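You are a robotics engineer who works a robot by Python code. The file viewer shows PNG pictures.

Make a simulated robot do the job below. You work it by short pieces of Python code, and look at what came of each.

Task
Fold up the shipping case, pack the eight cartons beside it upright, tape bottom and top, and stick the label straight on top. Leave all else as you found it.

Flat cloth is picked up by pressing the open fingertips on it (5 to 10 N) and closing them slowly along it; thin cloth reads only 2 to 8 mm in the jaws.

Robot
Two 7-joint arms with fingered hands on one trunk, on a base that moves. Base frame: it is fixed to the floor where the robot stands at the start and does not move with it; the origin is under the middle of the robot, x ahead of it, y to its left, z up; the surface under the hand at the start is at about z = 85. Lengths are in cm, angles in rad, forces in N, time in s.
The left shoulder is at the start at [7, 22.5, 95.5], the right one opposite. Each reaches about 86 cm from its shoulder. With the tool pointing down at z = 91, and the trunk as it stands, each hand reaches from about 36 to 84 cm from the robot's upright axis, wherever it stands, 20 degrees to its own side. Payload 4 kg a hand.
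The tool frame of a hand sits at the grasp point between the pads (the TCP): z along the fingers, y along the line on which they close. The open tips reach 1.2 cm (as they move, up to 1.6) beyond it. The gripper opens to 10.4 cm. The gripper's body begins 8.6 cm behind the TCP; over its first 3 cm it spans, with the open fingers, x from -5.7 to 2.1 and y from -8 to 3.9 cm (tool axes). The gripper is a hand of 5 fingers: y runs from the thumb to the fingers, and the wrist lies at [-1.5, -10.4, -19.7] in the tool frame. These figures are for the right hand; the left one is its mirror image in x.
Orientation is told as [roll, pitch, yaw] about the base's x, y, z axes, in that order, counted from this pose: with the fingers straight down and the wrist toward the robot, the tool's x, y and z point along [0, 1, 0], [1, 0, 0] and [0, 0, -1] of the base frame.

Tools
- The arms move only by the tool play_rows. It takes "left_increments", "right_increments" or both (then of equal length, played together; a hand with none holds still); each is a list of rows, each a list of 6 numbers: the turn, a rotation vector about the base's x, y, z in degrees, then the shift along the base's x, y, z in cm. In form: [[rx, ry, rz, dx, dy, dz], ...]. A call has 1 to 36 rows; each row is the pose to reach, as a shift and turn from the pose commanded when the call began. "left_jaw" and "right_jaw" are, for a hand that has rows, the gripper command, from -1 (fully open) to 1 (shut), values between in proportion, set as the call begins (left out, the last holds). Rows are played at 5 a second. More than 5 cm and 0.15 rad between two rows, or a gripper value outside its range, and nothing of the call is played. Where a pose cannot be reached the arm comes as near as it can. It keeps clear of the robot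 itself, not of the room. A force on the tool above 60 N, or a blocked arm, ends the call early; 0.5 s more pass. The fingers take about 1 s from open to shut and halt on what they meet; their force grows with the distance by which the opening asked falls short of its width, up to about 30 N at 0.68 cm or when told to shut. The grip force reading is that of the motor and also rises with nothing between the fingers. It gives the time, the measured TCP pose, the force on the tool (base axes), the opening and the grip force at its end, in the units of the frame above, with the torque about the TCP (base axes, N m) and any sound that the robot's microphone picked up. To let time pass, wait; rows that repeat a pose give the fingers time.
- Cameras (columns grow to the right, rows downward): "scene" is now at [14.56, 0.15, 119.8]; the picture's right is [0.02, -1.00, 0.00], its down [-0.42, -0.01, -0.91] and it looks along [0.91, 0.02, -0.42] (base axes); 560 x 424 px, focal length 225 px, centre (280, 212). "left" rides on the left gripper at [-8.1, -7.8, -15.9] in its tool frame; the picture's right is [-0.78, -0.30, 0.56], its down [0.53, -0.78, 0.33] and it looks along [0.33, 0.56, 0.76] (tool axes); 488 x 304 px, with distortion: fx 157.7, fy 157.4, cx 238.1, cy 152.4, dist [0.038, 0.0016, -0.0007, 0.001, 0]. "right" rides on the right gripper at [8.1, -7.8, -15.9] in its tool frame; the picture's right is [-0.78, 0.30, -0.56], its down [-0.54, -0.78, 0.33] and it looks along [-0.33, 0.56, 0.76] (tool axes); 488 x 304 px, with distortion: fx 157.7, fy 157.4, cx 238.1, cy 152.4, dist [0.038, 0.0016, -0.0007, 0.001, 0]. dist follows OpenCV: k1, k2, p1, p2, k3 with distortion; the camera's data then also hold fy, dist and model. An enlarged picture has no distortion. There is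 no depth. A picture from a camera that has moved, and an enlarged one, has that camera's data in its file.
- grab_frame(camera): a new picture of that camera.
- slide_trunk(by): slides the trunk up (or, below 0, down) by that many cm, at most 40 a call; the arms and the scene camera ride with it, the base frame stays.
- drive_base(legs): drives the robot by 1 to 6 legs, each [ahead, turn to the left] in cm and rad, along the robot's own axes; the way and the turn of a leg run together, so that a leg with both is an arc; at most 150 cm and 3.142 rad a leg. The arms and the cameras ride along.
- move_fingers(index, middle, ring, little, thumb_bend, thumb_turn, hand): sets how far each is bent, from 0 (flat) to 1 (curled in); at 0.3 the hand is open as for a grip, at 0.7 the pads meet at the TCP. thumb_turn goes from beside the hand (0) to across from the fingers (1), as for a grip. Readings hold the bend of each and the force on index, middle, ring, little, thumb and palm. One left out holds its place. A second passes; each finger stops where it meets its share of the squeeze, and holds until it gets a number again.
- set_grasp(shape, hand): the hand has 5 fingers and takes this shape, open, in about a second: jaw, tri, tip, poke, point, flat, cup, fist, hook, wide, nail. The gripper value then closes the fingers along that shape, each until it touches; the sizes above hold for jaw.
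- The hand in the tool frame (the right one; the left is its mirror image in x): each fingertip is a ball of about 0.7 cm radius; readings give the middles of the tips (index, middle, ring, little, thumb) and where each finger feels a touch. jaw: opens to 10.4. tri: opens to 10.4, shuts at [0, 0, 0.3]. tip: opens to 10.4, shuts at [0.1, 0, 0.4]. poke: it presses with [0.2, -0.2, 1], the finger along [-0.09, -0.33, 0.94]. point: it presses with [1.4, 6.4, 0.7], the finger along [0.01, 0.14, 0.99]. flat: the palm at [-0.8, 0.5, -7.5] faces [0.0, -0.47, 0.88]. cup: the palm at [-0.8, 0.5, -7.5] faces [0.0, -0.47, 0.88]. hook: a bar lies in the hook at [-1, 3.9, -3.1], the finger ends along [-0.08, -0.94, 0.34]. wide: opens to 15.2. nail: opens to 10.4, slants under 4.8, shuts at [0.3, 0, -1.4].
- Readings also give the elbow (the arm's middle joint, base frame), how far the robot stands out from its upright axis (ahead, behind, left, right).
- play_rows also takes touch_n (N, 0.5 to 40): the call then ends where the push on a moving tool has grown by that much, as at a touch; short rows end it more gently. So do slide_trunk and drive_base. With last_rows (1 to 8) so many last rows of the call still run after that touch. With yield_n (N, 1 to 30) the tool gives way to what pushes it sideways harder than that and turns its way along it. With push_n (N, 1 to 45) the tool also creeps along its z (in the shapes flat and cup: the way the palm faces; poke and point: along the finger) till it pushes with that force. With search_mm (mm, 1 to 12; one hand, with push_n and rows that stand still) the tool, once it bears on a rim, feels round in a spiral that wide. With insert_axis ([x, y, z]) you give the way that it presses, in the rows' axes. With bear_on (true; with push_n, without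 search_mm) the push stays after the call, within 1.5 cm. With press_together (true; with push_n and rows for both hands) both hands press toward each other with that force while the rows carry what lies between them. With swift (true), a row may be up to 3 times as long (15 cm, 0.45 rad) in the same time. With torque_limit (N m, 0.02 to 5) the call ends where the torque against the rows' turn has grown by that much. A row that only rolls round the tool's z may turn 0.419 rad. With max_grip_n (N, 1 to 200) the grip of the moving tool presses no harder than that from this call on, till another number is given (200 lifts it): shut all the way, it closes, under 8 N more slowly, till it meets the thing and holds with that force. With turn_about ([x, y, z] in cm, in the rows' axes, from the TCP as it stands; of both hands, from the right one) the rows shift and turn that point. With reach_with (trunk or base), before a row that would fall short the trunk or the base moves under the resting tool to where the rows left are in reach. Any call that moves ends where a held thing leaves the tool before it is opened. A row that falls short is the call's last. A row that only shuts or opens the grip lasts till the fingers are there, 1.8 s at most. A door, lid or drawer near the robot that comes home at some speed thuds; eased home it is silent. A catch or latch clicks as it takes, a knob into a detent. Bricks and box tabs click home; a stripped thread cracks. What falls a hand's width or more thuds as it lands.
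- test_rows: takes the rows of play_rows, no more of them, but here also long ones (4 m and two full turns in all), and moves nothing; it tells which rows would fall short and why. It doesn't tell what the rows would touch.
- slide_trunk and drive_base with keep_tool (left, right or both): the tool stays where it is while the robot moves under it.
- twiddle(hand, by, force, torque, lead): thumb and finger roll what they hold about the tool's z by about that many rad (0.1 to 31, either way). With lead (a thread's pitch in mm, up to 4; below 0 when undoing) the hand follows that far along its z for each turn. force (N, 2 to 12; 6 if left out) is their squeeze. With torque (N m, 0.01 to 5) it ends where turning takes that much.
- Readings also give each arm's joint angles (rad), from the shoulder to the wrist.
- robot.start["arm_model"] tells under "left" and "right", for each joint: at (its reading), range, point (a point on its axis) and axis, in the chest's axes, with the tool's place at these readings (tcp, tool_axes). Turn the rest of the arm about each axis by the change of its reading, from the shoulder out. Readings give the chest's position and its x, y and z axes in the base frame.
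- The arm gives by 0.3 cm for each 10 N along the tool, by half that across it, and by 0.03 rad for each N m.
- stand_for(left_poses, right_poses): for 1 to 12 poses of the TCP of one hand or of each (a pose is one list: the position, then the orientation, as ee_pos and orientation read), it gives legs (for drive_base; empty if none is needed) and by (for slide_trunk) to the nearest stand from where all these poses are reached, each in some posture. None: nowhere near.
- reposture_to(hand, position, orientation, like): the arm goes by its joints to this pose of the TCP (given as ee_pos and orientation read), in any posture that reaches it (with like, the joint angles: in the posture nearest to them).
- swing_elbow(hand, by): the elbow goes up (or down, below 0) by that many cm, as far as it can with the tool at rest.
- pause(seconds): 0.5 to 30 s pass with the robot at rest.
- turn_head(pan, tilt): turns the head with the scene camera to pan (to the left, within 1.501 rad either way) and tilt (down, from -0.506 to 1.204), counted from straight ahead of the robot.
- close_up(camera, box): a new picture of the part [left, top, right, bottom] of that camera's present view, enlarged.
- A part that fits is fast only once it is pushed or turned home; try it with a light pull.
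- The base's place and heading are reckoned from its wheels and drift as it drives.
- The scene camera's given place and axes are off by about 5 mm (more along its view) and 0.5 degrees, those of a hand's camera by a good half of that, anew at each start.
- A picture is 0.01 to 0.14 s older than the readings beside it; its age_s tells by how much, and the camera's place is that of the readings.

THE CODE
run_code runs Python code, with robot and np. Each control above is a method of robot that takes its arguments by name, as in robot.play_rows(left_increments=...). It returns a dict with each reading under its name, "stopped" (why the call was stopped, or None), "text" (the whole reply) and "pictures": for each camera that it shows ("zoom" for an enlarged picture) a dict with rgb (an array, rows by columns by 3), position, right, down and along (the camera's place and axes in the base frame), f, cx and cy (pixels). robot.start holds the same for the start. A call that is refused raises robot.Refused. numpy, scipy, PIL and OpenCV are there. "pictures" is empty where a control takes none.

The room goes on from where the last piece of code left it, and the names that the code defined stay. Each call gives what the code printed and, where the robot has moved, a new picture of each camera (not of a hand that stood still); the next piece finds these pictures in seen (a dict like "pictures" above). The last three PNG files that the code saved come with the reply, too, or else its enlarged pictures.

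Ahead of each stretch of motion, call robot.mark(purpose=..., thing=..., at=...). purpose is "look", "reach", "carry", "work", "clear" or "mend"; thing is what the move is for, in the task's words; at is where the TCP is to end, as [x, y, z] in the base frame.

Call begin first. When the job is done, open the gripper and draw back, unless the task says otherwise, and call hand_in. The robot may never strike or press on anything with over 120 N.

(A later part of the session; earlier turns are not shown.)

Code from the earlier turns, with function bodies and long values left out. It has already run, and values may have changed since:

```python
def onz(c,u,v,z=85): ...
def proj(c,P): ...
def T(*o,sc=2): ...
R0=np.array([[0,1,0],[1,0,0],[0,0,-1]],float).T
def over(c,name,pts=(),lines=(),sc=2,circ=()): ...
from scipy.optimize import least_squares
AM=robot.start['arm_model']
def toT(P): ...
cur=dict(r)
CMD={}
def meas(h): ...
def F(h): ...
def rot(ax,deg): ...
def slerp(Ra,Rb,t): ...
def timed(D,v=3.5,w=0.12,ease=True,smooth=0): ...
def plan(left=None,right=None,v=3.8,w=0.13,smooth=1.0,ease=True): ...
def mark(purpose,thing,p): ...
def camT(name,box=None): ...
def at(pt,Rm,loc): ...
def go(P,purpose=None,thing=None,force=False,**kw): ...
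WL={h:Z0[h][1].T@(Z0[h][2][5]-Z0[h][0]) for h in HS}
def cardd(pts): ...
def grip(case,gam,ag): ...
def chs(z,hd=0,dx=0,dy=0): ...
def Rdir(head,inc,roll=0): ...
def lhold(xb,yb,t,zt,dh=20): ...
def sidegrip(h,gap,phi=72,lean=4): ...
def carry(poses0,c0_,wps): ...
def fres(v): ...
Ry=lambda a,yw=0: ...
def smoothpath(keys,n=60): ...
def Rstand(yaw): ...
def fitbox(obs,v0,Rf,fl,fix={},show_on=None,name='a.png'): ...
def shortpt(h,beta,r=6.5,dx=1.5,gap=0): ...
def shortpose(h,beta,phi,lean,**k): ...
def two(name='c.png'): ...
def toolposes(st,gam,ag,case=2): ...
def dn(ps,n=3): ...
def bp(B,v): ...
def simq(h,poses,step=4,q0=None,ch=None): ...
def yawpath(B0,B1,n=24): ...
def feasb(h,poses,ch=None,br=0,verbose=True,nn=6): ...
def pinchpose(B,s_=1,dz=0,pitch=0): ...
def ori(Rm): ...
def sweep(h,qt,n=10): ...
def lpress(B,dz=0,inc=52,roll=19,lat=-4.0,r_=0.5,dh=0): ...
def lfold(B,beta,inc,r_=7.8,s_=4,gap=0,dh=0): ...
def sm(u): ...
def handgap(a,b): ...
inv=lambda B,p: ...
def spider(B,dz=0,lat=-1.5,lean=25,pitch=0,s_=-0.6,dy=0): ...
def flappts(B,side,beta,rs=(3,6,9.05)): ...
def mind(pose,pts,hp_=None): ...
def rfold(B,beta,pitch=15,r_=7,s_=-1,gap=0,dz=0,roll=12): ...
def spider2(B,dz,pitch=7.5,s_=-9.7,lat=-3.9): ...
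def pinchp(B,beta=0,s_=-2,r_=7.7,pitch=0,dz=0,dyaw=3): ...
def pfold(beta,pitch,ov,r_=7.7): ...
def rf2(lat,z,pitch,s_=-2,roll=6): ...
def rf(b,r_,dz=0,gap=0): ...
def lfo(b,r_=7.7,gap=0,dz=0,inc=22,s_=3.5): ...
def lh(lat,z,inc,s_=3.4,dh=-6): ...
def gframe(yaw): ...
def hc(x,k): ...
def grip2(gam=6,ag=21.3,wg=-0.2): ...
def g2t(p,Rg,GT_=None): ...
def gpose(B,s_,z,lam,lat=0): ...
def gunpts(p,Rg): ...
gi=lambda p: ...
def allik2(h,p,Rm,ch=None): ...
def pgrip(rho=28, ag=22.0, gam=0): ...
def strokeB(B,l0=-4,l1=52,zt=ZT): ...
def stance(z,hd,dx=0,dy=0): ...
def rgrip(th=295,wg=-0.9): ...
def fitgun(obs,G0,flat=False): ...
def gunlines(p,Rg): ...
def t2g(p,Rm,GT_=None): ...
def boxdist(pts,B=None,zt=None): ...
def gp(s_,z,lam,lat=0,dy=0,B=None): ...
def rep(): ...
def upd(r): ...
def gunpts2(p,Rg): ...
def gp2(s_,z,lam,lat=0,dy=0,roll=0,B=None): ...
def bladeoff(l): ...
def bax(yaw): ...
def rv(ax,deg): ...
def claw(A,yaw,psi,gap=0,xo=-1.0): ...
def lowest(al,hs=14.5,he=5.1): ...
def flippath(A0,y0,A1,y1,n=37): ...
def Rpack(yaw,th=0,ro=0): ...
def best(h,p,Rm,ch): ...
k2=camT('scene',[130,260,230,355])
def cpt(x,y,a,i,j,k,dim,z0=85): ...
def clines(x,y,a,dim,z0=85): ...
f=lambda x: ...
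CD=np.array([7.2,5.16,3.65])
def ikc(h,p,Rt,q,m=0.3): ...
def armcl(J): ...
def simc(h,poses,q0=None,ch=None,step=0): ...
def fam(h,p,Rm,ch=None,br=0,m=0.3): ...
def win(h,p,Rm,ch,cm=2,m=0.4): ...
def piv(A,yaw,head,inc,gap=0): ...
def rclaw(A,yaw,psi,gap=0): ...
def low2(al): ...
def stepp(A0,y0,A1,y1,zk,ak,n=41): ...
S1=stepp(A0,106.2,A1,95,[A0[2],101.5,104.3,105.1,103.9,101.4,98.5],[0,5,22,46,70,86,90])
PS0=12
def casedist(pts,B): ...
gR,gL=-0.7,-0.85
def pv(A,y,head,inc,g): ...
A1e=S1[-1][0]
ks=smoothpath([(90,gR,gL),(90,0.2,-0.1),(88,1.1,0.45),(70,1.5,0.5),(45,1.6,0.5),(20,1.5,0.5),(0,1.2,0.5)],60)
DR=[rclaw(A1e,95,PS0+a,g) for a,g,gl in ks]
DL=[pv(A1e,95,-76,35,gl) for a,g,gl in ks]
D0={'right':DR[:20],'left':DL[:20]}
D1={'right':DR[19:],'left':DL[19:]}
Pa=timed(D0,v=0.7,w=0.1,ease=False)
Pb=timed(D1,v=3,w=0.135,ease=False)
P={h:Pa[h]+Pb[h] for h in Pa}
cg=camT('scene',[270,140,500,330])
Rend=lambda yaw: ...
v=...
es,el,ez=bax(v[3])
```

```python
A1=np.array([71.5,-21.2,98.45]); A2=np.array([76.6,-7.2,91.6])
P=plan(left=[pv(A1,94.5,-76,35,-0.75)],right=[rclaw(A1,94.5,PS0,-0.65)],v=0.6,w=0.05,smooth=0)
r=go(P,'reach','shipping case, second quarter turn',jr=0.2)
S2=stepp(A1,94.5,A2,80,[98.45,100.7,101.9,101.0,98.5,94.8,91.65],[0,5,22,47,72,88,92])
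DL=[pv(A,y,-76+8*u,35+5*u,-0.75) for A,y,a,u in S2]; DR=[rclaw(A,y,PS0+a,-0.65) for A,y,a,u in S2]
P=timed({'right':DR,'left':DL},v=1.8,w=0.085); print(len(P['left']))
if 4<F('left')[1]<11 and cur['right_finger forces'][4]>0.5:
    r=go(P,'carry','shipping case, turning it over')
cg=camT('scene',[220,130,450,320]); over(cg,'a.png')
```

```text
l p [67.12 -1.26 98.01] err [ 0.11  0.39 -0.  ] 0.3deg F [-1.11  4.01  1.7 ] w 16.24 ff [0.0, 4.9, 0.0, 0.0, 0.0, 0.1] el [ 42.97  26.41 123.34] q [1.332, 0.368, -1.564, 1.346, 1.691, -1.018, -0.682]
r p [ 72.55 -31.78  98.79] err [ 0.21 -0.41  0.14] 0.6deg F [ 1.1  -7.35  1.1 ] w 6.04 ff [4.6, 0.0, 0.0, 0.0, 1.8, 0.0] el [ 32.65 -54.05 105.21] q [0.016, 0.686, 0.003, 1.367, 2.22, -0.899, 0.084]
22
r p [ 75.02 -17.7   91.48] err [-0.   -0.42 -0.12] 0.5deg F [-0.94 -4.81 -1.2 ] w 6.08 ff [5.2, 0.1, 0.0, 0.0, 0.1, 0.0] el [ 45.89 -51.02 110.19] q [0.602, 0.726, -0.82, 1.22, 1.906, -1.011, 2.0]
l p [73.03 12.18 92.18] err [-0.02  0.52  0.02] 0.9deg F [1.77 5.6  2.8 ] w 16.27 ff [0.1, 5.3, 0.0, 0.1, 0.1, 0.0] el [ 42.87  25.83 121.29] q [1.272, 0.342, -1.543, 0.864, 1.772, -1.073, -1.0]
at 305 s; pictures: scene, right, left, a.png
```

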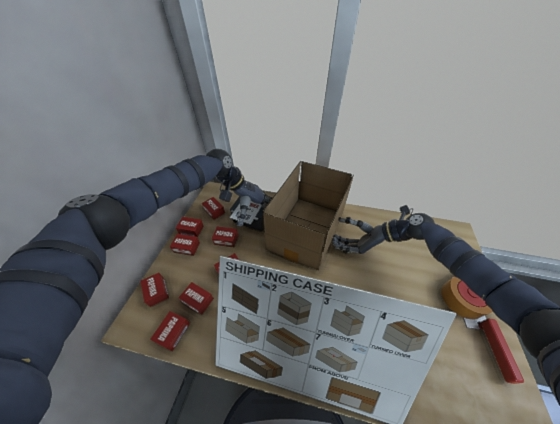

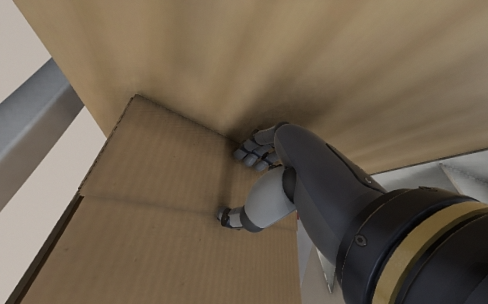

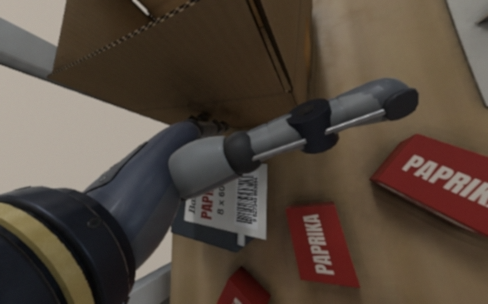

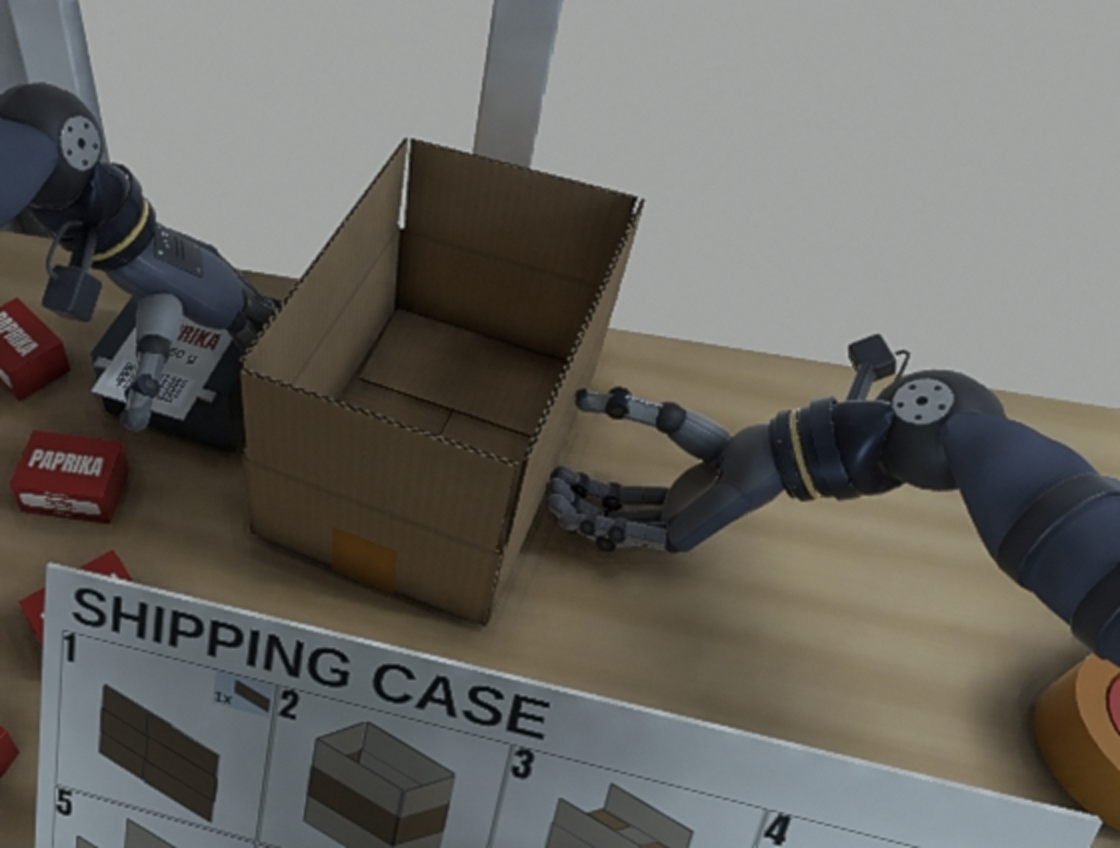

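```python
k1=camT('scene',[160,188,260,282]); over(k1,'a.png')
cg=camT('scene',[245,155,375,275]); over(cg,'b.png')
cl=camT('left',[200,100,488,304]); over(cl,'c.png')
```

```text
at 305 s; pictures: a.png, b.png, c.png
```

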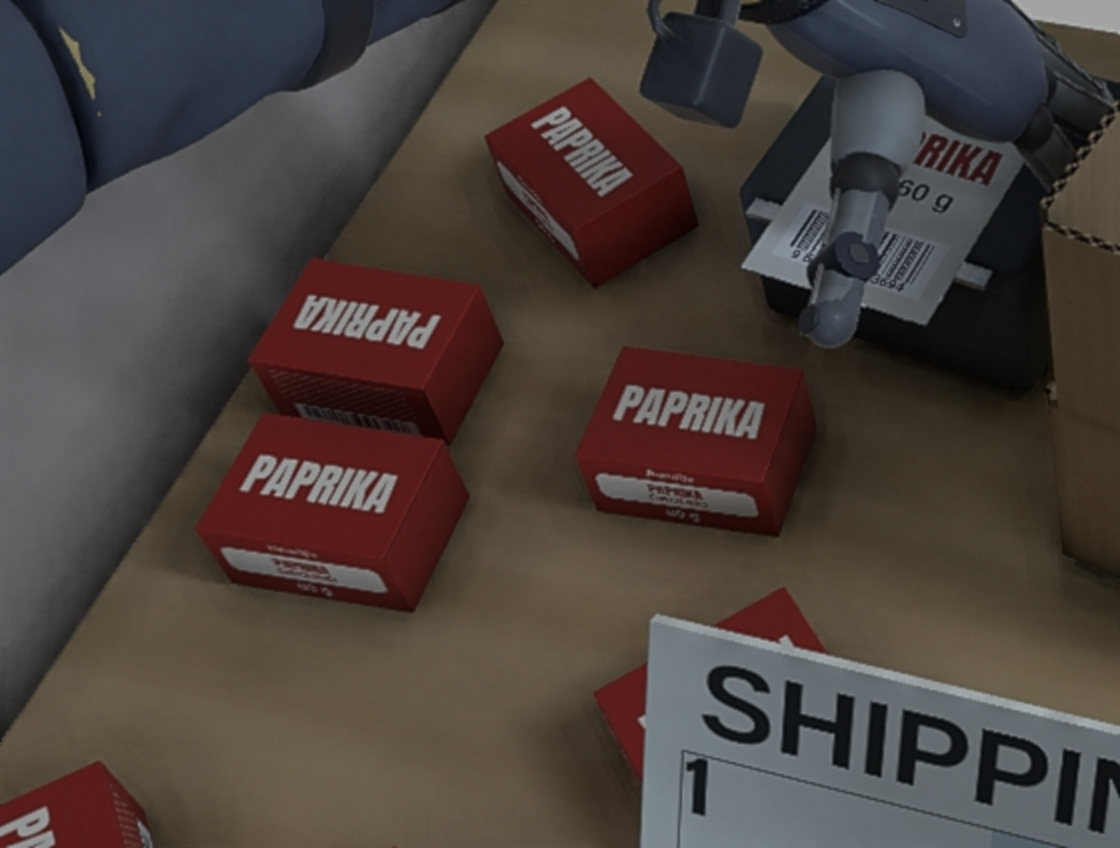

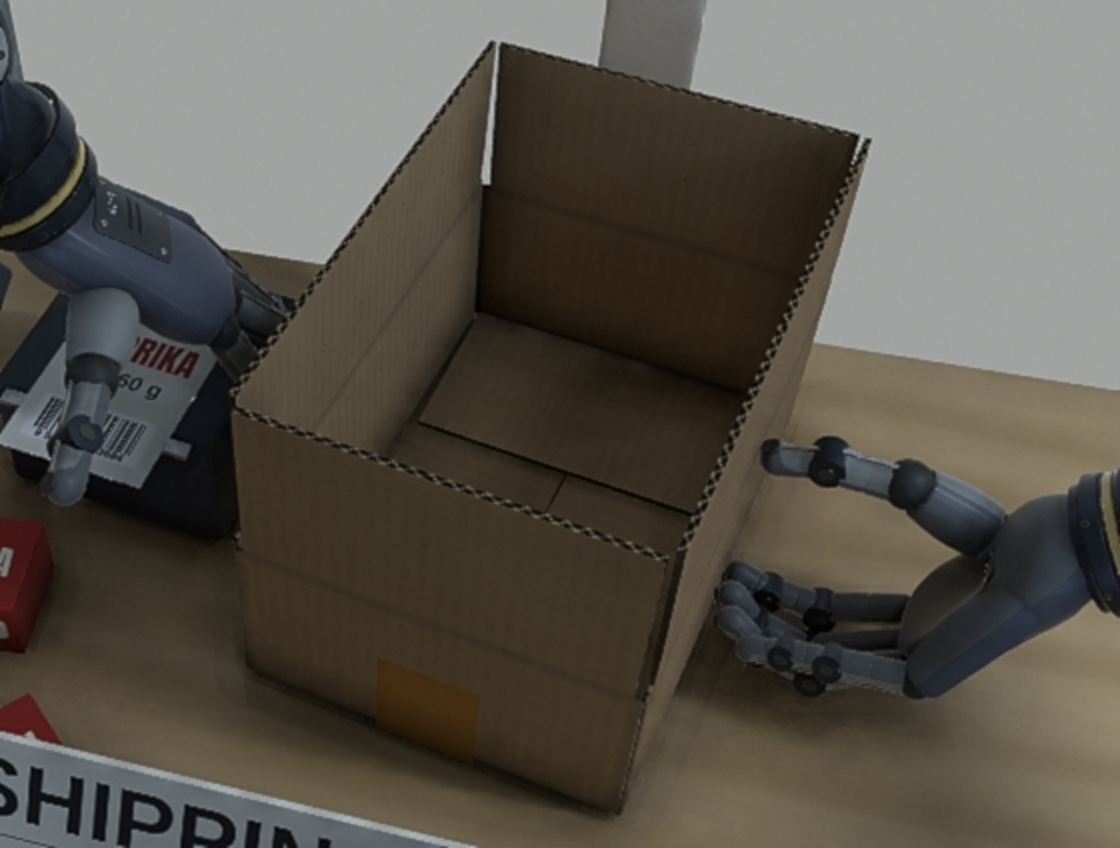

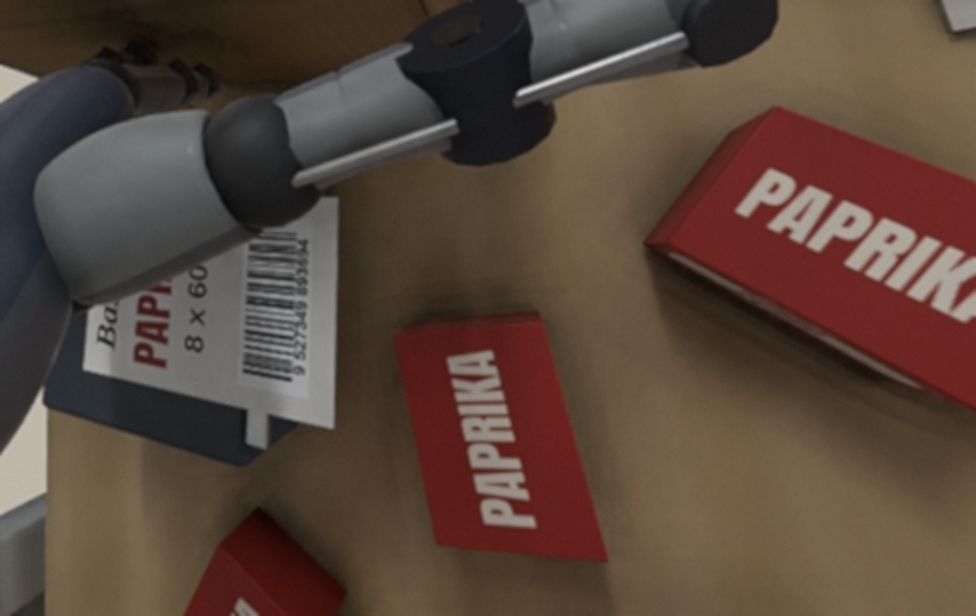

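```python
def fitcart(obs,x0,z0=85,dim=None):
    dim=CD if dim is None else dim
    f=lambda x:np.concatenate([proj(c,cpt(*x,*ijk,dim,z0))-np.array(uv)/2 for ijk,c,uv in obs])
    so=least_squares(f,x0); return so.x,float(np.abs(so.fun).max().round(1))
def top4(c,uv,z=88.65):
    Q=np.array([onz(c,u/2,v/2,z) for u,v in uv]); m=Q.mean(0)
    e1=(Q[1]-Q[0]+Q[2]-Q[3])/2; e2=(Q[3]-Q[0]+Q[2]-Q[1])/2
    a1=np.degrees(np.arctan2(e1[1],e1[0])); a2=np.degrees(np.arctan2(e2[1],e2[0])); l1,l2=np.linalg.norm(e1),np.linalg.norm(e2)
    if l1<l2: a1,a2,l1,l2=a2,a1,l2,l1
    d=(a2+90-a1+90)%180-90
    return np.array([m[0],m[1],(a1+0.35*d)%180,l1,l2,d])
CT={}
CT['a']=top4(k1,[(486,134),(591,78),(681,168),(579,228)])
CT['b']=top4(k1,[(310,258),(481,283),(423,387),(250,359)])
CT['c']=top4(k1,[(264,414),(443,440),(388,553),(196,526)])
CT['d']=top4(k1,[(623,347),(803,367),(766,480),(575,456)])
print('d by left cam',top4(cl,[(395,335),(542,322),(608,562),(437,545)]))
x,e=fitcart([((-1,1,1),k1,(594,693)),((1,1,1),k1,(784,587))],[55.5,13.5,-41]); print(x,e)
print(onz(cl,777/2,106/2,88.65),onz(cl,663/2,246/2,88.65),onz(k1,784/2,587/2,88.65),onz(k1,594/2,693/2,88.65))
CT['e']=np.r_[x[:2],x[2]%180]
CT['f']=top4(k2,[(210,184),(375,111),(425,294),(247,375)]);CT['g']=top4(k2,[(548,335),(665,196),(838,301),(727,453)]);CT['h']=top4(k2,[(471,456),(612,523),(446,790),(294,707)])
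for k,v in CT.items(): print(k,v)
v,Pn=fitbox([(('y-',1,-1,'t'),cg,492,41),(('y+',1,-1,'t'),cg,872,139),(('y-',1,1,'t'),cg,231,394),(('y+',1,1,'t'),cg,686,550),(('y+',-1,1,'w'),cg,624,809),(('y+',1,1,'w'),cg,652,690)],[76.5,-7,90.45,80,-1.7,0,0],Rstand,[],fix={2:90.45,5:0,6:0},show_on=cg)
```

```text
d by left cam [66.31 19.34 94.35  7.29  5.22  0.37]
[ 55.6   13.63 -41.25] 0.3
[56.49  9.16 88.65] [60.12 13.16 88.65] [59.99 13.22 88.65] [54.61 17.93 88.65]
a [77.65 29.12 56.34  7.2   4.95 -0.88]
b [67.27 33.46 93.3   7.2   5.16  0.24]
c [60.1  31.23 94.33  7.22  4.97 -0.62]
d [66.26 19.38 95.58  7.21  5.16 -0.3 ]
e [ 55.6   13.63 138.75]
f [44.09 32.05 44.28  7.19  5.2  -2.02]
g [44.64 18.98 75.42  7.24  5.13  0.55]
h [ 35.4   21.43 172.09   7.21   5.17  -0.19]
fit [76.76 -7.18 90.45 77.07 -2.55  0.    0.  ] res 3.1
at 305 s; pictures: a.png
```

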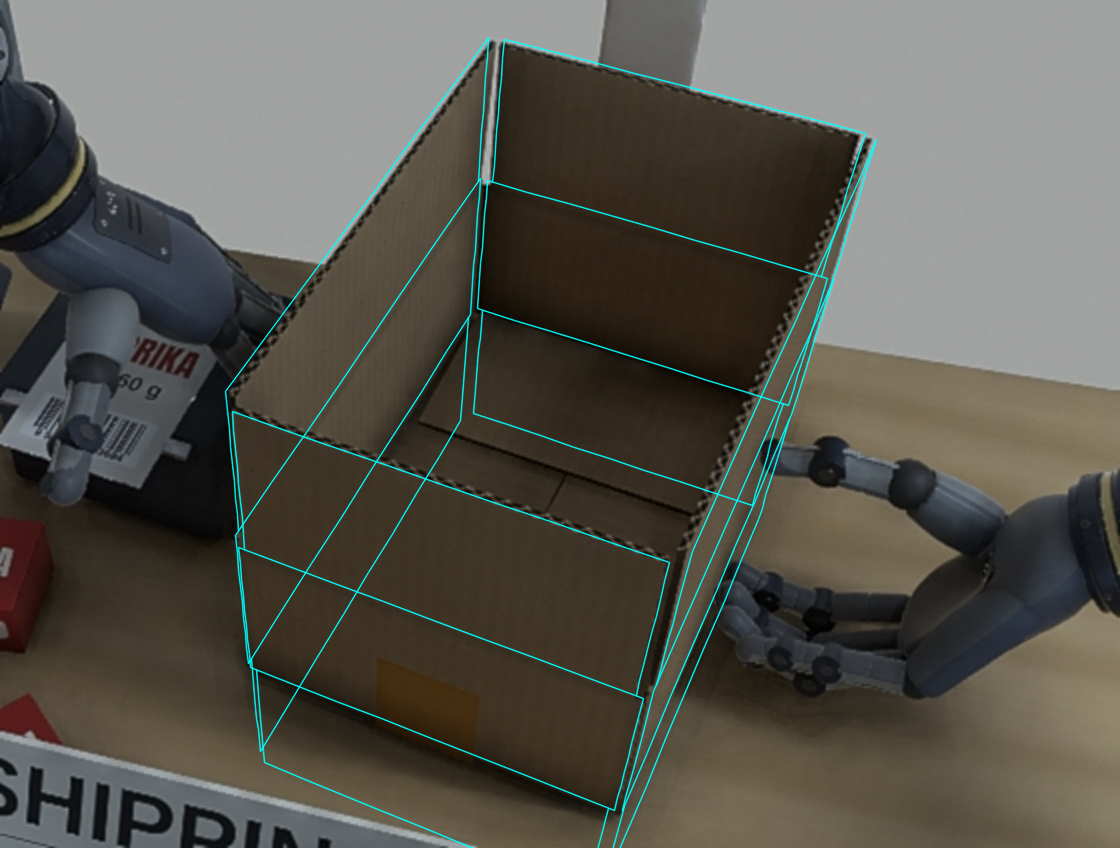

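```python
BX={'c':np.array([76.76,-7.18,90.45]),'yaw':77.07}
def cambox(h,a=1.5,b=1.5,d0=0.0,d1=-3.0):
    sg=-1 if h=='left' else 1
    c0=np.array([sg*8.1,-7.8,-15.9]); rt=np.array([-0.78,sg*0.30,-sg*0.56]); dn_=np.array([-sg*0.535,-0.78,0.33]); al=np.array([-sg*0.33,0.56,0.76])
    return np.array([c0+i*a*rt+j*b*dn_+d*al for i in (1,-1) for j in (1,-1) for d in (d0,d1)])
def boxl(Q): return [(Q[i],Q[j]) for i in range(8) for j in range(i) if bin(i^j).count('1')==1]
p,Rm=meas('left'); k4=camT('scene',[205,145,275,215]); over(k4,'a.png',lines=boxl(cambox('left')@Rm.T+p),pts=[p+Rm@WL['left']])
p2,Rm2=meas('right'); k5=camT('scene',[375,190,435,245]); over(k5,'b.png',lines=boxl(cambox('right')@Rm2.T+p2),pts=[p2+Rm2@WL['right']])
print('label',T((k1,741,266),(cl,334,428)),onz(k1,928/2,325/2,92.65),onz(cl,337/2,197/2,92.65))
```

```text
label (array([70.81, 18.54, 92.1 ]), [0.08, 0.08]) [69.37 10.67 92.65] [69.64 10.64 92.65]
at 305 s; pictures: a.png, b.png
```

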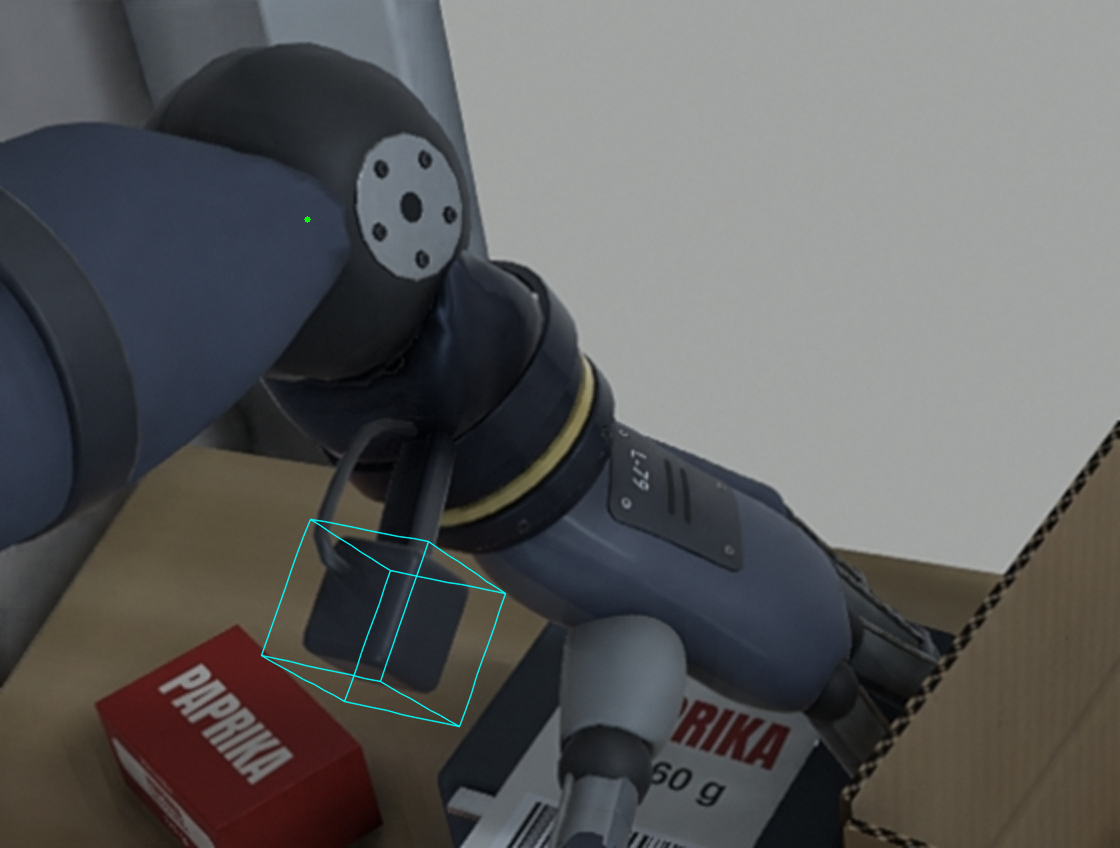

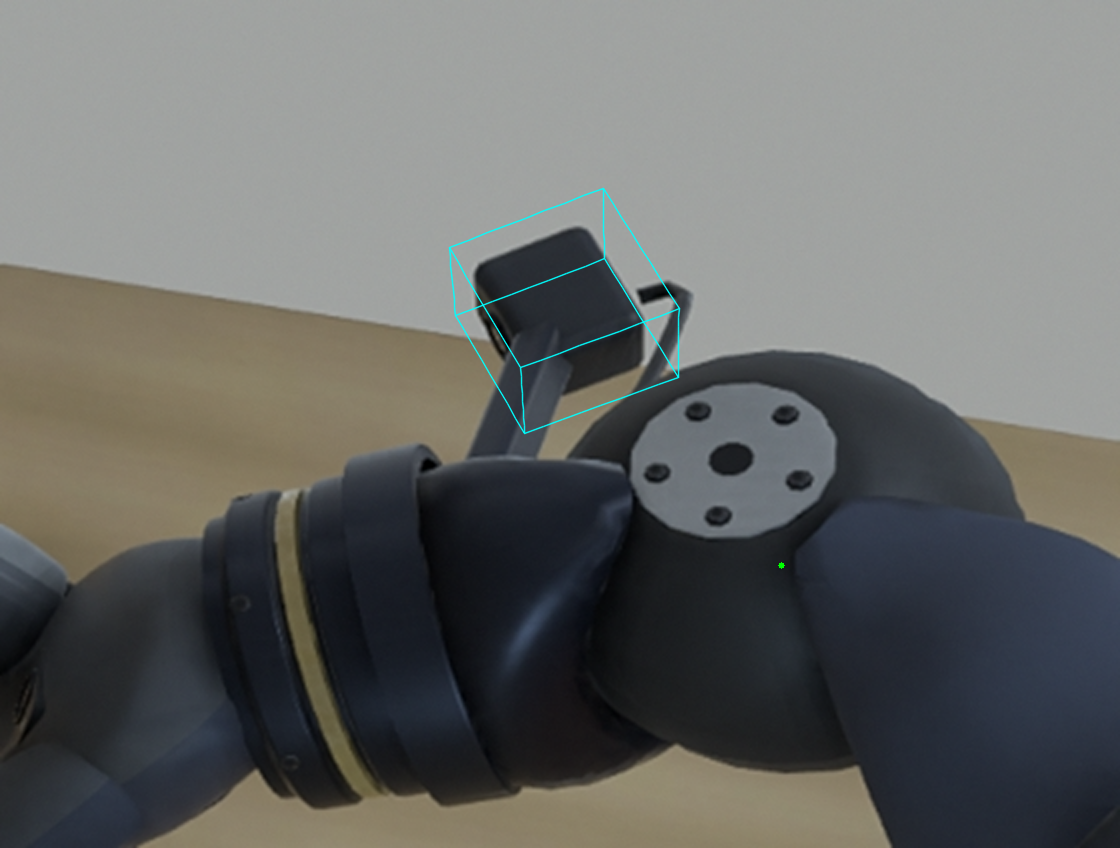

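```python
def handpts(w=5.2):
    ax=np.array([0,0.6,0.8]); e1=np.array([1.,0,0]); e2=np.array([0,-0.8,0.6]); W0=WL['left']; Q=[cambox('left',1.2,1.2,-0.1,-2.5)]
    for d,r_ in ((1,3.9),(3,3.3),(5,3.2),(6,3.5),(7.5,3.5),(9.5,3.1)):
        Q.append([W0+d*ax+r_*(np.cos(k)*e1+np.sin(k)*e2) for k in np.linspace(0,6.28,13)[:-1]])
    Q.append([(x,y,z) for x in (-2.3,1.5,5.7) for y,z in ((3.9,-7.5),(0,-9.5),(0,-6))])
    o=w/2+0.7
    Q.append([(x,y,z) for x in (-1.3,1.8) for y,z in ((o+0.7,0.35),(o,1.05),(o+1.2,-2),(max(5,o+1.5),-5))])
    Q.append([(5.6,4.1,-3.5),(5.2,2,-1.5),(3,2,-1.3)])
    Q.append([(0,-o-0.7,0.3),(0,-o,1.0),(0,-o-1.3,-2.2),(0,-5.3,-5),(-1.5,-5.0,-7.5),(0,-5.4,-8),(-2.4,-3.5,-7)])
    return np.vstack(Q)
HP=handpts()
def gpos(x,y,z0,yaw,th,ro,xo,dep=0.95):
    Rm=rot('z',yaw)@rot('y',th)@rot('x',-ro)@R0
    return at(np.array([x,y,z0+CD[2]-dep])-xo*(rot('z',yaw)@[0,1.,0]),Rm,[0.1,0,0.35])
def gpath(keys,n=60): return [gpos(*k) for k in smoothpath(keys,n)]
def wellcl(pose,B,HP_=None):
    """clearance of hand points to walls+upright flaps: far, near, left, right"""
    q=np.array([inv(B,x) for x in (HP if HP_ is None else HP_)@pose[1].T+pose[0]]); out=[]
    sk=np.tan(np.radians(B.get('skew',0))); s_=q[:,0]-sk*q[:,1]
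    for d,top in ((13.03+s_,13.85),(13.03-s_,13.85),(9.03+q[:,1],14.15),(9.03-q[:,1],14.15)):
        dz=q[:,2]-top; out.append(np.where(dz>0,np.hypot(np.maximum(d,0),dz),np.maximum(d,dz)).min())
    return np.array(out)
BX['skew']=-2.5
def slotxy(B,s_,lat): return bp(B,[s_+np.tan(np.radians(B.get('skew',0)))*lat,lat,0])[:2]
GR={'d':(-5,15,-1.1),'a':(-5,0,1.5),'e':(0,15,-1.1),'b':(5,0,1.5),'g':(5,15,-1.1),'c':(5,0,1.5),'h':(6,15,-1.1),'f':(7,-7,1.5)}
YH={'d':5.2,'a':-33.7,'e':-131.2,'b':3.3,'g':-14.6,'c':4.3,'h':-98,'f':-45.7}
SL={'d':(-7.8,4.0),'a':(-7.8,-4.3),'e':(-0.2,4.0),'b':(-0.2,-4.3),'g':(2.4,4.0),'c':(2.4,-4.3),'h':(7.5,4.0),'f':(7.5,-4.3)}
ORDER='daebgchf'
for k in ORDER:
    yh=BX['yaw']-90-2
    print(k,[wellcl(gpos(*slotxy(BX,*SL[k]),z0,yh,*GR[k]),BX).round(1) for z0 in (85.6,90.2,96)])
```

```text
d [array([0.3, 7.1, 1.4, 1.5]), array([0.3, 7.9, 3.2, 4.5]), array([ 0.3, 11.6,  4.5,  4.5])]
a [array([0.7, 6.5, 0.6, 1.8]), array([0.7, 7.8, 0.6, 4.3]), array([ 0.7, 12. ,  0.7,  9.3])]
e [array([7.5, 0.8, 1.8, 2. ]), array([7.5, 4.2, 3.4, 4.5]), array([7.5, 7.5, 4.5, 4.5])]
b [array([7.4, 2.7, 0.7, 2.3]), array([7.4, 5.4, 0.7, 5.4]), array([7.4, 8.3, 0.8, 9.4])]
g [array([9.7, 0.9, 2.3, 2.5]), array([9.7, 3.1, 3.6, 4.5]), array([9.7, 6. , 4.5, 4.5])]
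c [array([10. ,  1. ,  0.7,  2.3]), array([10. ,  3.2,  0.7,  5.4]), array([10. ,  5.7,  0.8,  9.4])]
h [array([14.8, -2.3,  2.4,  2.6]), array([14.8, -0.2,  3.6,  4.5]), array([14.8,  1. ,  4.5,  4.5])]
f [array([14.9, -1.8,  1.4,  0.3]), array([14.9,  0.1,  1.4,  3.8]), array([14.9,  0.8,  1.4,  8.4])]
at 305 s; pictures: none, as the robot has not moved
```

```python
ZH=106.3   # carton bottom height when crossing the flaps
def entry(k,B): 
    s_,lat=SL[k]; return (min(max(s_,-6.5),2.5) if k in 'daeb' else 2.5, lat*0.75)
def trip_in(k,B,yh=None):
    x,y=CT[k][:2]; yh=B['yaw']-92 if yh is None else yh; g=GR[k]; y0=YH[k]; ex,ey=slotxy(B,*entry(k,B))
    mx,my=slotxy(B,entry(k,B)[0]*0.6+2,-16)
    def mix(u): return y0+(yh-y0)*u
    v1=(x+(mx-x)*0.3,y+(my-y)*0.3)
    keys=[(x,y,85,y0,*g),(x,y,90.5,y0,*g),(*v1,101,mix(0.25),*g),(mx,my,ZH+1.0,mix(0.75),*g),(ex,ey,ZH,yh,*g)]
    return keys
def trip_out(kp,k,B,yh=None):
    yh=B['yaw']-92 if yh is None else yh; x,y=CT[k][:2]; g0=np.array(GR[kp]); g=np.array(GR[k]); y0=YH[k]
    ex,ey=slotxy(B,*entry(kp,B)); sx_,sy_=slotxy(B,*SL[kp]); mx,my=slotxy(B,entry(kp,B)[0]*0.6+2,-16)
    mix=lambda u:(yh+(y0-yh)*u,*(g0+(g-g0)*u))
    v1=(x+(mx-x)*0.3,y+(my-y)*0.3)
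    return [(sx_,sy_,85.6,*mix(0)),(sx_,sy_,90,*mix(0)),(ex,ey,102.5,*mix(0)),(mx,my,105.0,*mix(0.3)),(*v1,99,*mix(0.8)),(x,y,90.5,*mix(1)),(x,y,85,*mix(1))]
def simall(ch,q0,verbose=True):
    q=q0; tot=[]
    for i,k in enumerate(ORDER):
        if i: 
            q,o=simc('left',gpath(trip_out(ORDER[i-1],k,BX),40),q,ch); tot.append(o)
            if verbose: print(k,'out ',o,q)
        ks=trip_in(k,BX); sx_,sy_=slotxy(BX,*SL[k])
        q,o=simc('left',gpath(ks+[(sx_,sy_,91,*ks[-1][3:]),(sx_,sy_,85.6,*ks[-1][3:])],40),q,ch); tot.append(o)
        if verbose: print(k,'in  ',o,q)
    t=np.array(tot); return t[:,:3].min(0),t[:,3].max()
ch=stance(130.6,-9)
pd=gpos(*CT['d'][:2],85,YH['d'],*GR['d'])
fm=fam('left',*pd,ch,0); print([(a,round(b,1),round(c_,1)) for a,b,c_,q_ in fm])
q0=[x[3] for x in fm if x[0]==-10][0]
print(simall(ch,q0))
```

```text
[(-105, np.float64(-1.4), np.float64(12.4)), (-100, np.float64(-0.1), np.float64(12.4)), (-95, np.float64(1.3), np.float64(12.4)), (-90, np.float64(2.8), np.float64(12.4)), (-85, np.float64(4.4), np.float64(12.4)), (-80, np.float64(5.9), np.float64(12.4)), (-75, np.float64(7.4), np.float64(12.4)), (-70, np.float64(8.9), np.float64(12.4)), (-65, np.float64(10.2), np.float64(12.4)), (-60, np.float64(11.4), np.float64(12.4)), (-55, np.float64(12.4), np.float64(12.4)), (-50, np.float64(13.2), np.float64(12.4)), (-45, np.float64(13.9), np.float64(11.4)), (-40, np.float64(14.5), np.float64(9.7)), (-35, np.float64(14.9), np.float64(8.1)), (-30, np.float64(15.3), np.float64(6.6)), (-25, np.float64(15.6), np.float64(5.2)), (-20, np.float64(15.8), np.float64(4.0)), (-15, np.float64(15.9), np.float64(2.8)), (-10, np.float64(16.0), np.float64(1.8)), (-5, np.float64(16.1), np.float64(0.9)), (0, np.float64(16.1), np.float64(0.2)), (5, np.float64(16.2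), np.float64(-0.4)), (10, np.float64(16.2), np.float64(-0.8)), (15, np.float64(16.3), np.float64(-1.0)), (20, np.float64(16.3), np.float64(-1.1)), (25, np.float64(16.3), np.float64(-1.1)), (30, np.float64(16.3), np.float64(-0.8)), (160, np.float64(5.3), np.float64(12.4))]
d in   (0.3, -1.1, 11.1, 0.0) [ 0.74  0.37 -0.77  1.13  0.68 -0.78  0.44]
a out  (0.3, 2.5, 22.0, 0.0) [ 0.38  0.96 -0.35  1.07  1.59 -0.86 -0.91]
a in   (2.0, 2.4, 21.1, 0.0) [ 0.76  0.43 -0.84  1.2   0.46 -0.89  0.52]
e out  (2.0, 5.0, 12.2, 0.0) [ 0.77  0.98 -1.14  1.43  1.78 -1.61 -1.71]
e in   (6.1, 4.6, 12.1, 0.0) [ 0.92  0.66 -1.3   1.46  0.75 -0.74  0.93]
b out  (6.1, -1.9, 18.6, 0.0) [ 0.78  1.44 -1.39  1.56  1.04 -0.47  0.69]
b in   (7.0, -1.9, 18.5, 0.0) [ 0.97  0.66 -1.32  1.45  0.72 -0.97  0.82]
g out  (7.0, -2.7, 7.6, 0.0) [ 1.25  1.83 -2.26  2.14  0.56 -0.13  0.94]
g in   (12.4, -2.7, 9.1, 14.3) [-1.07  2.56  0.3   1.87 -0.3  -0.2   2.96]
c out  (12.4, 0.7, 12.9, 14.3) [-0.85  1.9  -0.18  1.84  0.06 -0.33  2.03]
c in   (12.7, 0.7, 12.8, 11.4) [-1.1   2.56  0.35  1.85  0.51 -0.33  2.  ]
h out  (12.7, -2.3, 6.8, 11.4) [-0.78  0.82  0.44  2.03  1.46 -1.6  -1.43]
h in   (9.8, -1.5, 7.0, 10.5) [-1.1   2.52  0.36  1.96  0.23 -0.28  2.39]
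f out  (9.8, -2.2, 12.0, 10.5) [-0.8   0.46  0.83  1.99  1.26 -1.26 -1.18]
f in   (9.9, -1.2, 10.6, 10.0) [-1.12  2.55  0.37  1.94  0.58 -0.47  1.87]
(array([ 0.3, -2.7,  6.8]), np.float64(14.3))
at 305 s; pictures: none, as the robot has not moved
```

```python
def inpath(k,B,n=28):
    ks=trip_in(k,B); sx_,sy_=slotxy(B,*SL[k])
    return gpath(ks+[(sx_,sy_,91,*ks[-1][3:]),(sx_,sy_,85.6,*ks[-1][3:])],n)
def bestpost(k,ch,B,verbose=False,brs=(0,1)):
    pd=gpos(*CT[k][:2],85,YH[k],*GR[k]); ps=inpath(k,B); out=[]
    for br in brs:
        for sw,a,b,q_ in fam('left',*pd,ch,br):
            if sw%10 or a<2 or b<1 or sw>20 or sw<-100: continue
            q,o=simc('left',ps,q_,ch); rg=np.array(AM['left']['range']); mg=min(np.minimum(x-rg[:,0],rg[:,1]-x).min() for x in (q,q_))
            out.append((min(o[0],o[1]+1,8)-5*o[3]+min(mg,0.5),br,sw,o,q_,q))
    out.sort(key=lambda x:-x[0]); return out
for zt,hd in ((130.6,-9),(124,-9),(137,-9)):
    ch=stance(zt,hd); print(zt,hd)
    for k in ORDER:
        o=bestpost(k,ch,BX)
        print(' ',k,[(x[1],x[2],x[3]) for x in o[:2]],o[0][4] if o else None,o[0][5] if o else None)
```

```text
130.6 -9
  d [(1, -20, (1.9, 0.8, 11.1, 0.0)), (0, -20, (0.0, 0.8, 11.1, 0.0))] [-0.32  0.9   0.07  1.81 -2.36  0.69 -2.62] [ 0.84  0.44 -1.    1.13 -2.38  0.7  -2.56]
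  a [(0, -10, (3.1, 1.3, 21.1, 0.0)), (0, -20, (2.2, 2.1, 21.1, 0.0))] [ 0.48  1.05 -0.61  1.07  1.79 -0.75 -0.93] [ 0.84  0.48 -1.01  1.2   0.52 -0.84  0.62]
  e [(0, -10, (6.2, 4.6, 12.1, 0.0)), (0, 0, (6.8, 4.4, 12.1, 0.0))] [ 0.67  0.94 -0.98  1.43  1.71 -1.68 -1.7 ] [ 0.92  0.66 -1.3   1.46  0.75 -0.74  0.94]
  b [(0, -30, (3.0, 2.6, 18.5, 0.0)), (0, -80, (2.8, 5.5, 18.5, 0.0))] [-0.12  0.87  0.18  1.56  0.82 -1.02  0.11] [ 0.61  0.46 -0.68  1.45  0.47 -1.19  0.46]
  g [(0, -40, (2.9, 3.0, 9.1, 0.0)), (0, -60, (1.4, 6.9, 9.1, 0.0))] [-0.66  0.29  0.7   2.14  1.07 -1.31 -0.41] [ 0.56  0.49 -0.69  1.52  0.64 -1.08  0.58]
  c [(0, -60, (3.4, 7.8, 12.8, 0.0)), (0, -50, (3.4, 7.2, 12.8, 0.0))] [-0.18  0.41  0.59  1.84  0.57 -1.33 -0.19] [ 0.58  0.54 -0.73  1.56  0.48 -1.2   0.54]
  h [(0, -10, (9.8, -1.8, 7.1, 10.7)), (1, -10, (9.4, -1.8, 7.1, 12.8))] [-0.8   0.85  0.44  2.03  1.48 -1.57 -1.42] [-1.1   2.52  0.36  1.96  0.23 -0.28  2.39]
  f [(0, -50, (2.7, 2.4, 10.7, 0.0)), (0, -40, (2.6, 2.4, 10.7, 0.0))] [-0.51  0.25  0.97  1.99  1.06 -1.59 -1.32] [ 0.65  0.68 -0.99  1.75  0.45 -1.29  0.76]
124 -9
  d [(1, -30, (2.4, 1.3, 11.1, 0.0)), (0, -30, (0.5, 1.3, 11.1, 0.0))] [-0.31  0.84  0.27  1.95 -2.31  0.93 -2.69] [ 0.92  0.51 -1.01  1.28 -2.35  0.83 -2.49]
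  a [(0, -20, (2.4, 1.7, 21.1, 0.0)), (0, -10, (3.1, 0.8, 21.1, 0.0))] [ 0.39  1.07 -0.34  1.23  1.58 -0.92 -0.76] [ 0.85  0.5  -0.86  1.34  0.53 -1.03  0.55]
  e [(0, 20, (9.8, 3.8, 12.1, 0.0)), (0, 10, (8.5, 3.5, 12.1, 0.0))] [ 1.48  1.06 -1.99  1.57  2.17 -1.4  -1.74] [ 1.64  0.62 -2.22  1.59  0.87 -0.45  1.52]
  b [(0, -60, (4.2, 5.4, 18.5, 0.0)), (0, -50, (4.2, 5.2, 18.5, 0.0))] [ 0.06  0.6   0.49  1.68  0.62 -1.44 -0.14] [ 0.8   0.6  -0.87  1.57  0.64 -1.27  0.61]
  g [(0, -50, (5.5, 0.2, 9.1, 0.0)), (0, -30, (11.1, -1.8, 9.1, 7.5))] [-0.55  0.26  0.86  2.28  1.1  -1.58 -0.33] [ 0.75  0.63 -0.87  1.64  0.78 -1.14  0.75]
  c [(0, -50, (5.9, 3.4, 12.8, 0.0)), (0, -60, (5.8, 3.4, 12.8, 0.0))] [-0.24  0.6   0.58  1.96  0.69 -1.42  0.01] [ 0.8   0.68 -0.93  1.68  0.65 -1.26  0.7 ]
  h [] None None
  f [(0, -40, (9.0, -1.7, 10.7, 3.6)), (0, -30, (9.0, -1.7, 10.7, 3.6))] [-0.67  0.41  1.02  2.12  1.25 -1.57 -1.12] [-1.14  2.56  0.53  1.93  0.84 -0.62  1.63]
137 -9
  d [(1, -20, (1.9, 2.4, 11.1, 0.0)), (1, -10, (2.0, 0.3, 11.1, 0.0))] [-0.25  0.83 -0.06  1.63 -2.38  0.54 -2.69] [ 0.81  0.36 -1.04  0.91 -2.33  0.53 -2.66]
  a [(0, -10, (3.4, 1.9, 21.1, 0.0)), (0, 0, (5.4, 1.5, 21.1, 0.0))] [ 0.52  0.93 -0.69  0.84  1.91 -0.71 -1.16] [ 0.82  0.42 -1.09  1.    0.5  -0.66  0.65]
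  e [(0, 20, (9.9, 5.0, 12.1, 0.0)), (0, 10, (8.0, 4.9, 12.1, 0.0))] [ 1.07  0.9  -1.78  1.25  2.06 -1.31 -1.9 ] [ 1.23  0.55 -2.    1.28  0.64 -0.37  1.49]
  b [(0, -10, (1.4, 0.1, 18.5, 0.0)), (0, -20, (0.8, 1.8, 18.5, 0.0))] [-0.05  1.02 -0.21  1.4   0.9  -0.7   0.26] [ 0.59  0.44 -0.77  1.29  0.45 -1.    0.48]
  g [(0, -20, (0.6, 2.3, 9.1, 0.0)), (0, -10, (0.6, 2.5, 9.1, 0.0))] [-0.78  0.49  0.47  1.96  1.14 -0.92 -0.39] [ 0.51  0.43 -0.71  1.35  0.61 -0.92  0.51]
  c [(0, -20, (1.1, 1.5, 12.8, 0.0)), (0, -30, (0.4, 4.1, 12.8, 0.0))] [-0.4   0.83  0.18  1.68  0.71 -0.83  0.26] [ 0.51  0.47 -0.72  1.41  0.41 -1.04  0.5 ]
  h [(0, 0, (1.1, -0.3, 7.1, 0.0)), (0, -10, (0.5, 1.2, 7.1, 0.0))] [-0.73  0.93  0.18  1.86  1.47 -1.35 -1.5 ] [ 0.44  0.57 -0.8   1.55  0.59 -0.93  0.68]
  f [(0, -20, (-0.3, 2.4, 10.7, 0.0)), (0, -30, (-1.0, 2.4, 10.7, 0.0))] [-0.79  0.49  0.67  1.84  1.25 -1.08 -1.27] [ 0.42  0.52 -0.76  1.6   0.28 -1.19  0.58]
at 305 s; pictures: none, as the robot has not moved
```

```python
es,el,ez=bax(78); pl,Rl=CMD['left']; pr,Rr=CMD['right']
hov=gpos(*CT['d'][:2],97,YH['d'],*GR['d'])
Pp=smoothpath([pl,pl-1.4*el+[0,0,0.8],pl-3.2*el+[-1,0,5],(69,19,100.5),hov[0]],60); U=smoothpath([(0,),(0.0,),(0.15,),(0.62,),(1,)],60)[:,0]
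DL=[(p,slerp(Rl,hov[1],u)) for p,u in zip(Pp,U)]
DR=[(pr+sm(min(1,i/40))*(3.2*el+[0,0,1.0]),Rr) for i in range(60)]
ft=np.array(cur['left_fingertips'])
for i in range(0,60,6):
    tp=ft@DL[i][1].T+DL[i][0]; q_=np.array([inv(BX,t) for t in tp]); over_=(tp[:,1]>7.5)&(tp[:,0]>68.5)
    print(i,'wall %.1f'%(-q_[:,1].max()-10.05),'above label',(tp[over_,2].min()-0.7-92.7).round(1) if over_.any() else None)
print(simc('left',DL,step=20)[1])
P=timed({'left':DL,'right':DR},v=2.5,w=0.11); print(len(P['left']))
r=go(P,'clear','shipping case')
mark('reach','carton',hov[0])
r=upd(robot.set_grasp(shape='tri',hand='left')); print(cur['left_fingertips'],cur['left_bend'])
```

```text
0 wall -0.6 above label None
6 wall -0.1 above label None
12 wall 0.5 above label 0.8
18 wall 1.2 above label 1.6
24 wall 2.3 above label 1.6
30 wall 4.0 above label 3.5
36 wall 5.0 above label 5.8
42 wall 5.0 above label 7.7
48 wall 5.0 above label 8.0
54 wall 5.1 above label 8.0
l 19 e0.0 el [ 42.56  26.3  121.97] wr [ 72.19  19.85 115.19] card 14.4 wall 11.2 hand 16.3 [ 1.29  0.37 -1.53  0.87  1.79 -1.1  -1.02]
l 39 e0.0 el [ 35.18  35.37 124.7 ] wr [ 64.28  25.66 119.78] card 20.2 wall 2.1 hand 14.6 [ 1.34  0.73 -1.53  1.34  1.68 -0.85 -0.33]
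l 59 e0.0 el [ 26.72  40.02 124.51] wr [ 53.56  25.9  117.74] card 16.3 wall -2.5 hand 11.9 [ 1.24  1.02 -1.54  1.78  0.96 -0.66  0.94]
(13.0, -2.5, 11.9, 0.0)
15
STOP stopped in row 10 (left hand): the arm was blocked (forearm on something outside); the commanded pose is now the measured one
l p [ 70.08  17.85 100.06] err [0. 0. 0.] 0.0deg F [ 0.46 -0.27 -0.3 ] w 16.27 ff [0.1, 0.0, 0.0, 0.0, 0.0, 0.0] el [ 34.69  35.96 124.85] q [1.335, 0.754, -1.531, 1.377, 1.649, -0.838, -0.265]
r p [ 74.42 -20.5   92.57] err [0. 0. 0.] 0.0deg F [ 0.77 -0.93 -1.2 ] w 6.01 ff [0.0, 0.0, 0.0, 0.0, 0.0, 0.0] el [ 44.87 -52.75 111.17] q [0.565, 0.791, -0.782, 1.258, 1.948, -1.037, 1.97]
[[-0.81, 5.62, 0.29], [0.85, 6.27, 0.33], [2.51, -0.71, -5.06], [3.71, -0.8, -5.56], [-0.94, -6.2, 0.12]] [0.31, 0.28, 0.93, 0.92, 0.35, 0.91]
at 309 s; pictures: scene, right, left
```

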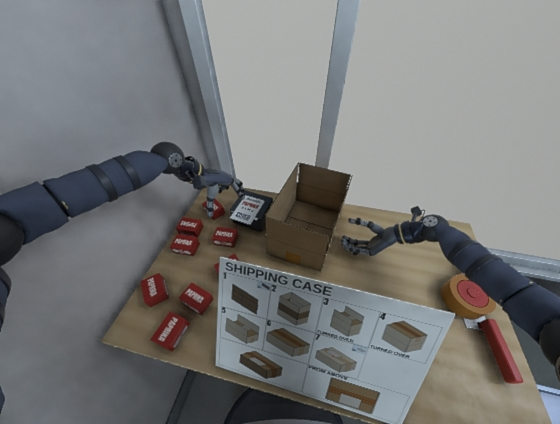

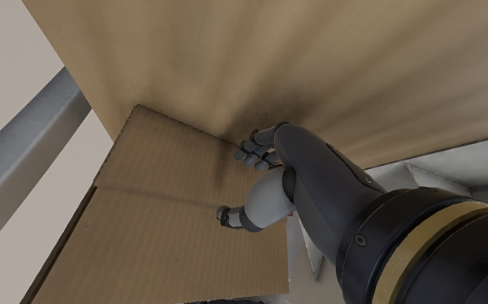

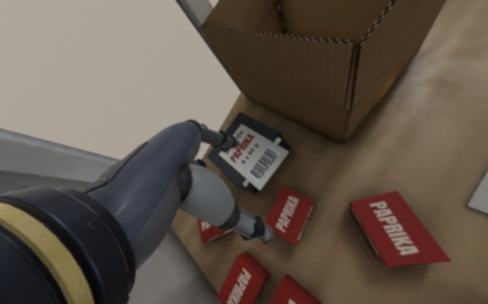

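```python
print(cur['text'])
b=np.array(cur['robot x, y, heading']); print(b)
e=np.array(cur['left_elbow']); print('elbow lateral',-(e[0]-b[0])*np.sin(b[2])+(e[1]-b[1])*np.cos(b[2]))
cs=camT('scene'); over(cs,'a.png',lines=[((30,43.7,85),(100,43.7,85)),((30,39,85),(93.5,39,85)),((100,43.7,85),(100,43.7,170)),((30,43.7,125),(100,43.7,125))],circ=[(toT(cur['left_elbow']),5)])
```

```text
time: 308.5
left_ee_pos: [66.58, 28.26, 100.08]
left_orientation: [-0.073, 0.035, -0.436]
left_contact_force: [-0.7, -0.1, 0.0]
left_torque: [0.0, 0.02, 0.02]
left_width: 9.8
left_grip_force: 0.1
left_shape: tri
left_bend: [0.31, 0.28, 0.93, 0.92, 0.35, 0.91]
left_finger forces: [0.1, 0.1, 0.0, 0.0, 0.0, 0.1]
left_fingertips: [[-0.81, 5.62, 0.29], [0.85, 6.27, 0.33], [2.51, -0.71, -5.06], [3.71, -0.8, -5.56], [-0.94, -6.2, 0.12]]
left_joint angles: [1.335, 0.754, -1.531, 1.377, 1.651, -0.838, -0.267]
left_elbow: [28.99, 40.56, 124.79]
right_ee_pos: [76.67, -9.01, 92.58]
right_orientation: [-1.586, 1.332, 3.097]
right_contact_force: [-0.5, 0.6, -0.1]
right_torque: [-0.02, -0.01, 0.01]
right_width: 6.01
right_grip_force: 0.0
right_shape: wide
right_bend: [0.47, 0.46, 0.47, 0.47, 0.48, 1.0]
right_finger forces: [0.0, 0.1, 0.0, 0.0, 0.0, 0.0]
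right_fingertips: [[0.61, 3.67, 0.45], [-1.19, 3.77, 0.44], [-2.67, 3.83, 0.06], [-4.13, 3.77, -1.12], [0.06, -3.73, 0.32]]
right_joint angles: [0.565, 0.792, -0.782, 1.258, 1.948, -1.037, 1.97]
right_elbow: [52.33, -45.36, 111.17]
the left forearm leant on something, up to 4 N
trunk travel left (down, up): [-80.2, 13.8]
robot x, y, heading: [15.83, -11.76, 0.39]
stands out: [69.0, 27.0, 50.4, 52.8]
chest position: [15.75, -11.75, 130.54]
chest axes: [[0.9271, 0.3749, 0.0], [-0.3749, 0.9271, 0.0008], [0.0003, -0.0007, 1.0]]
head pan, tilt: [0.002, 0.848]
stops so far: 2
[ 15.83 -11.76   0.39]
elbow lateral 43.387962468713816
at 309 s; pictures: a.png
```

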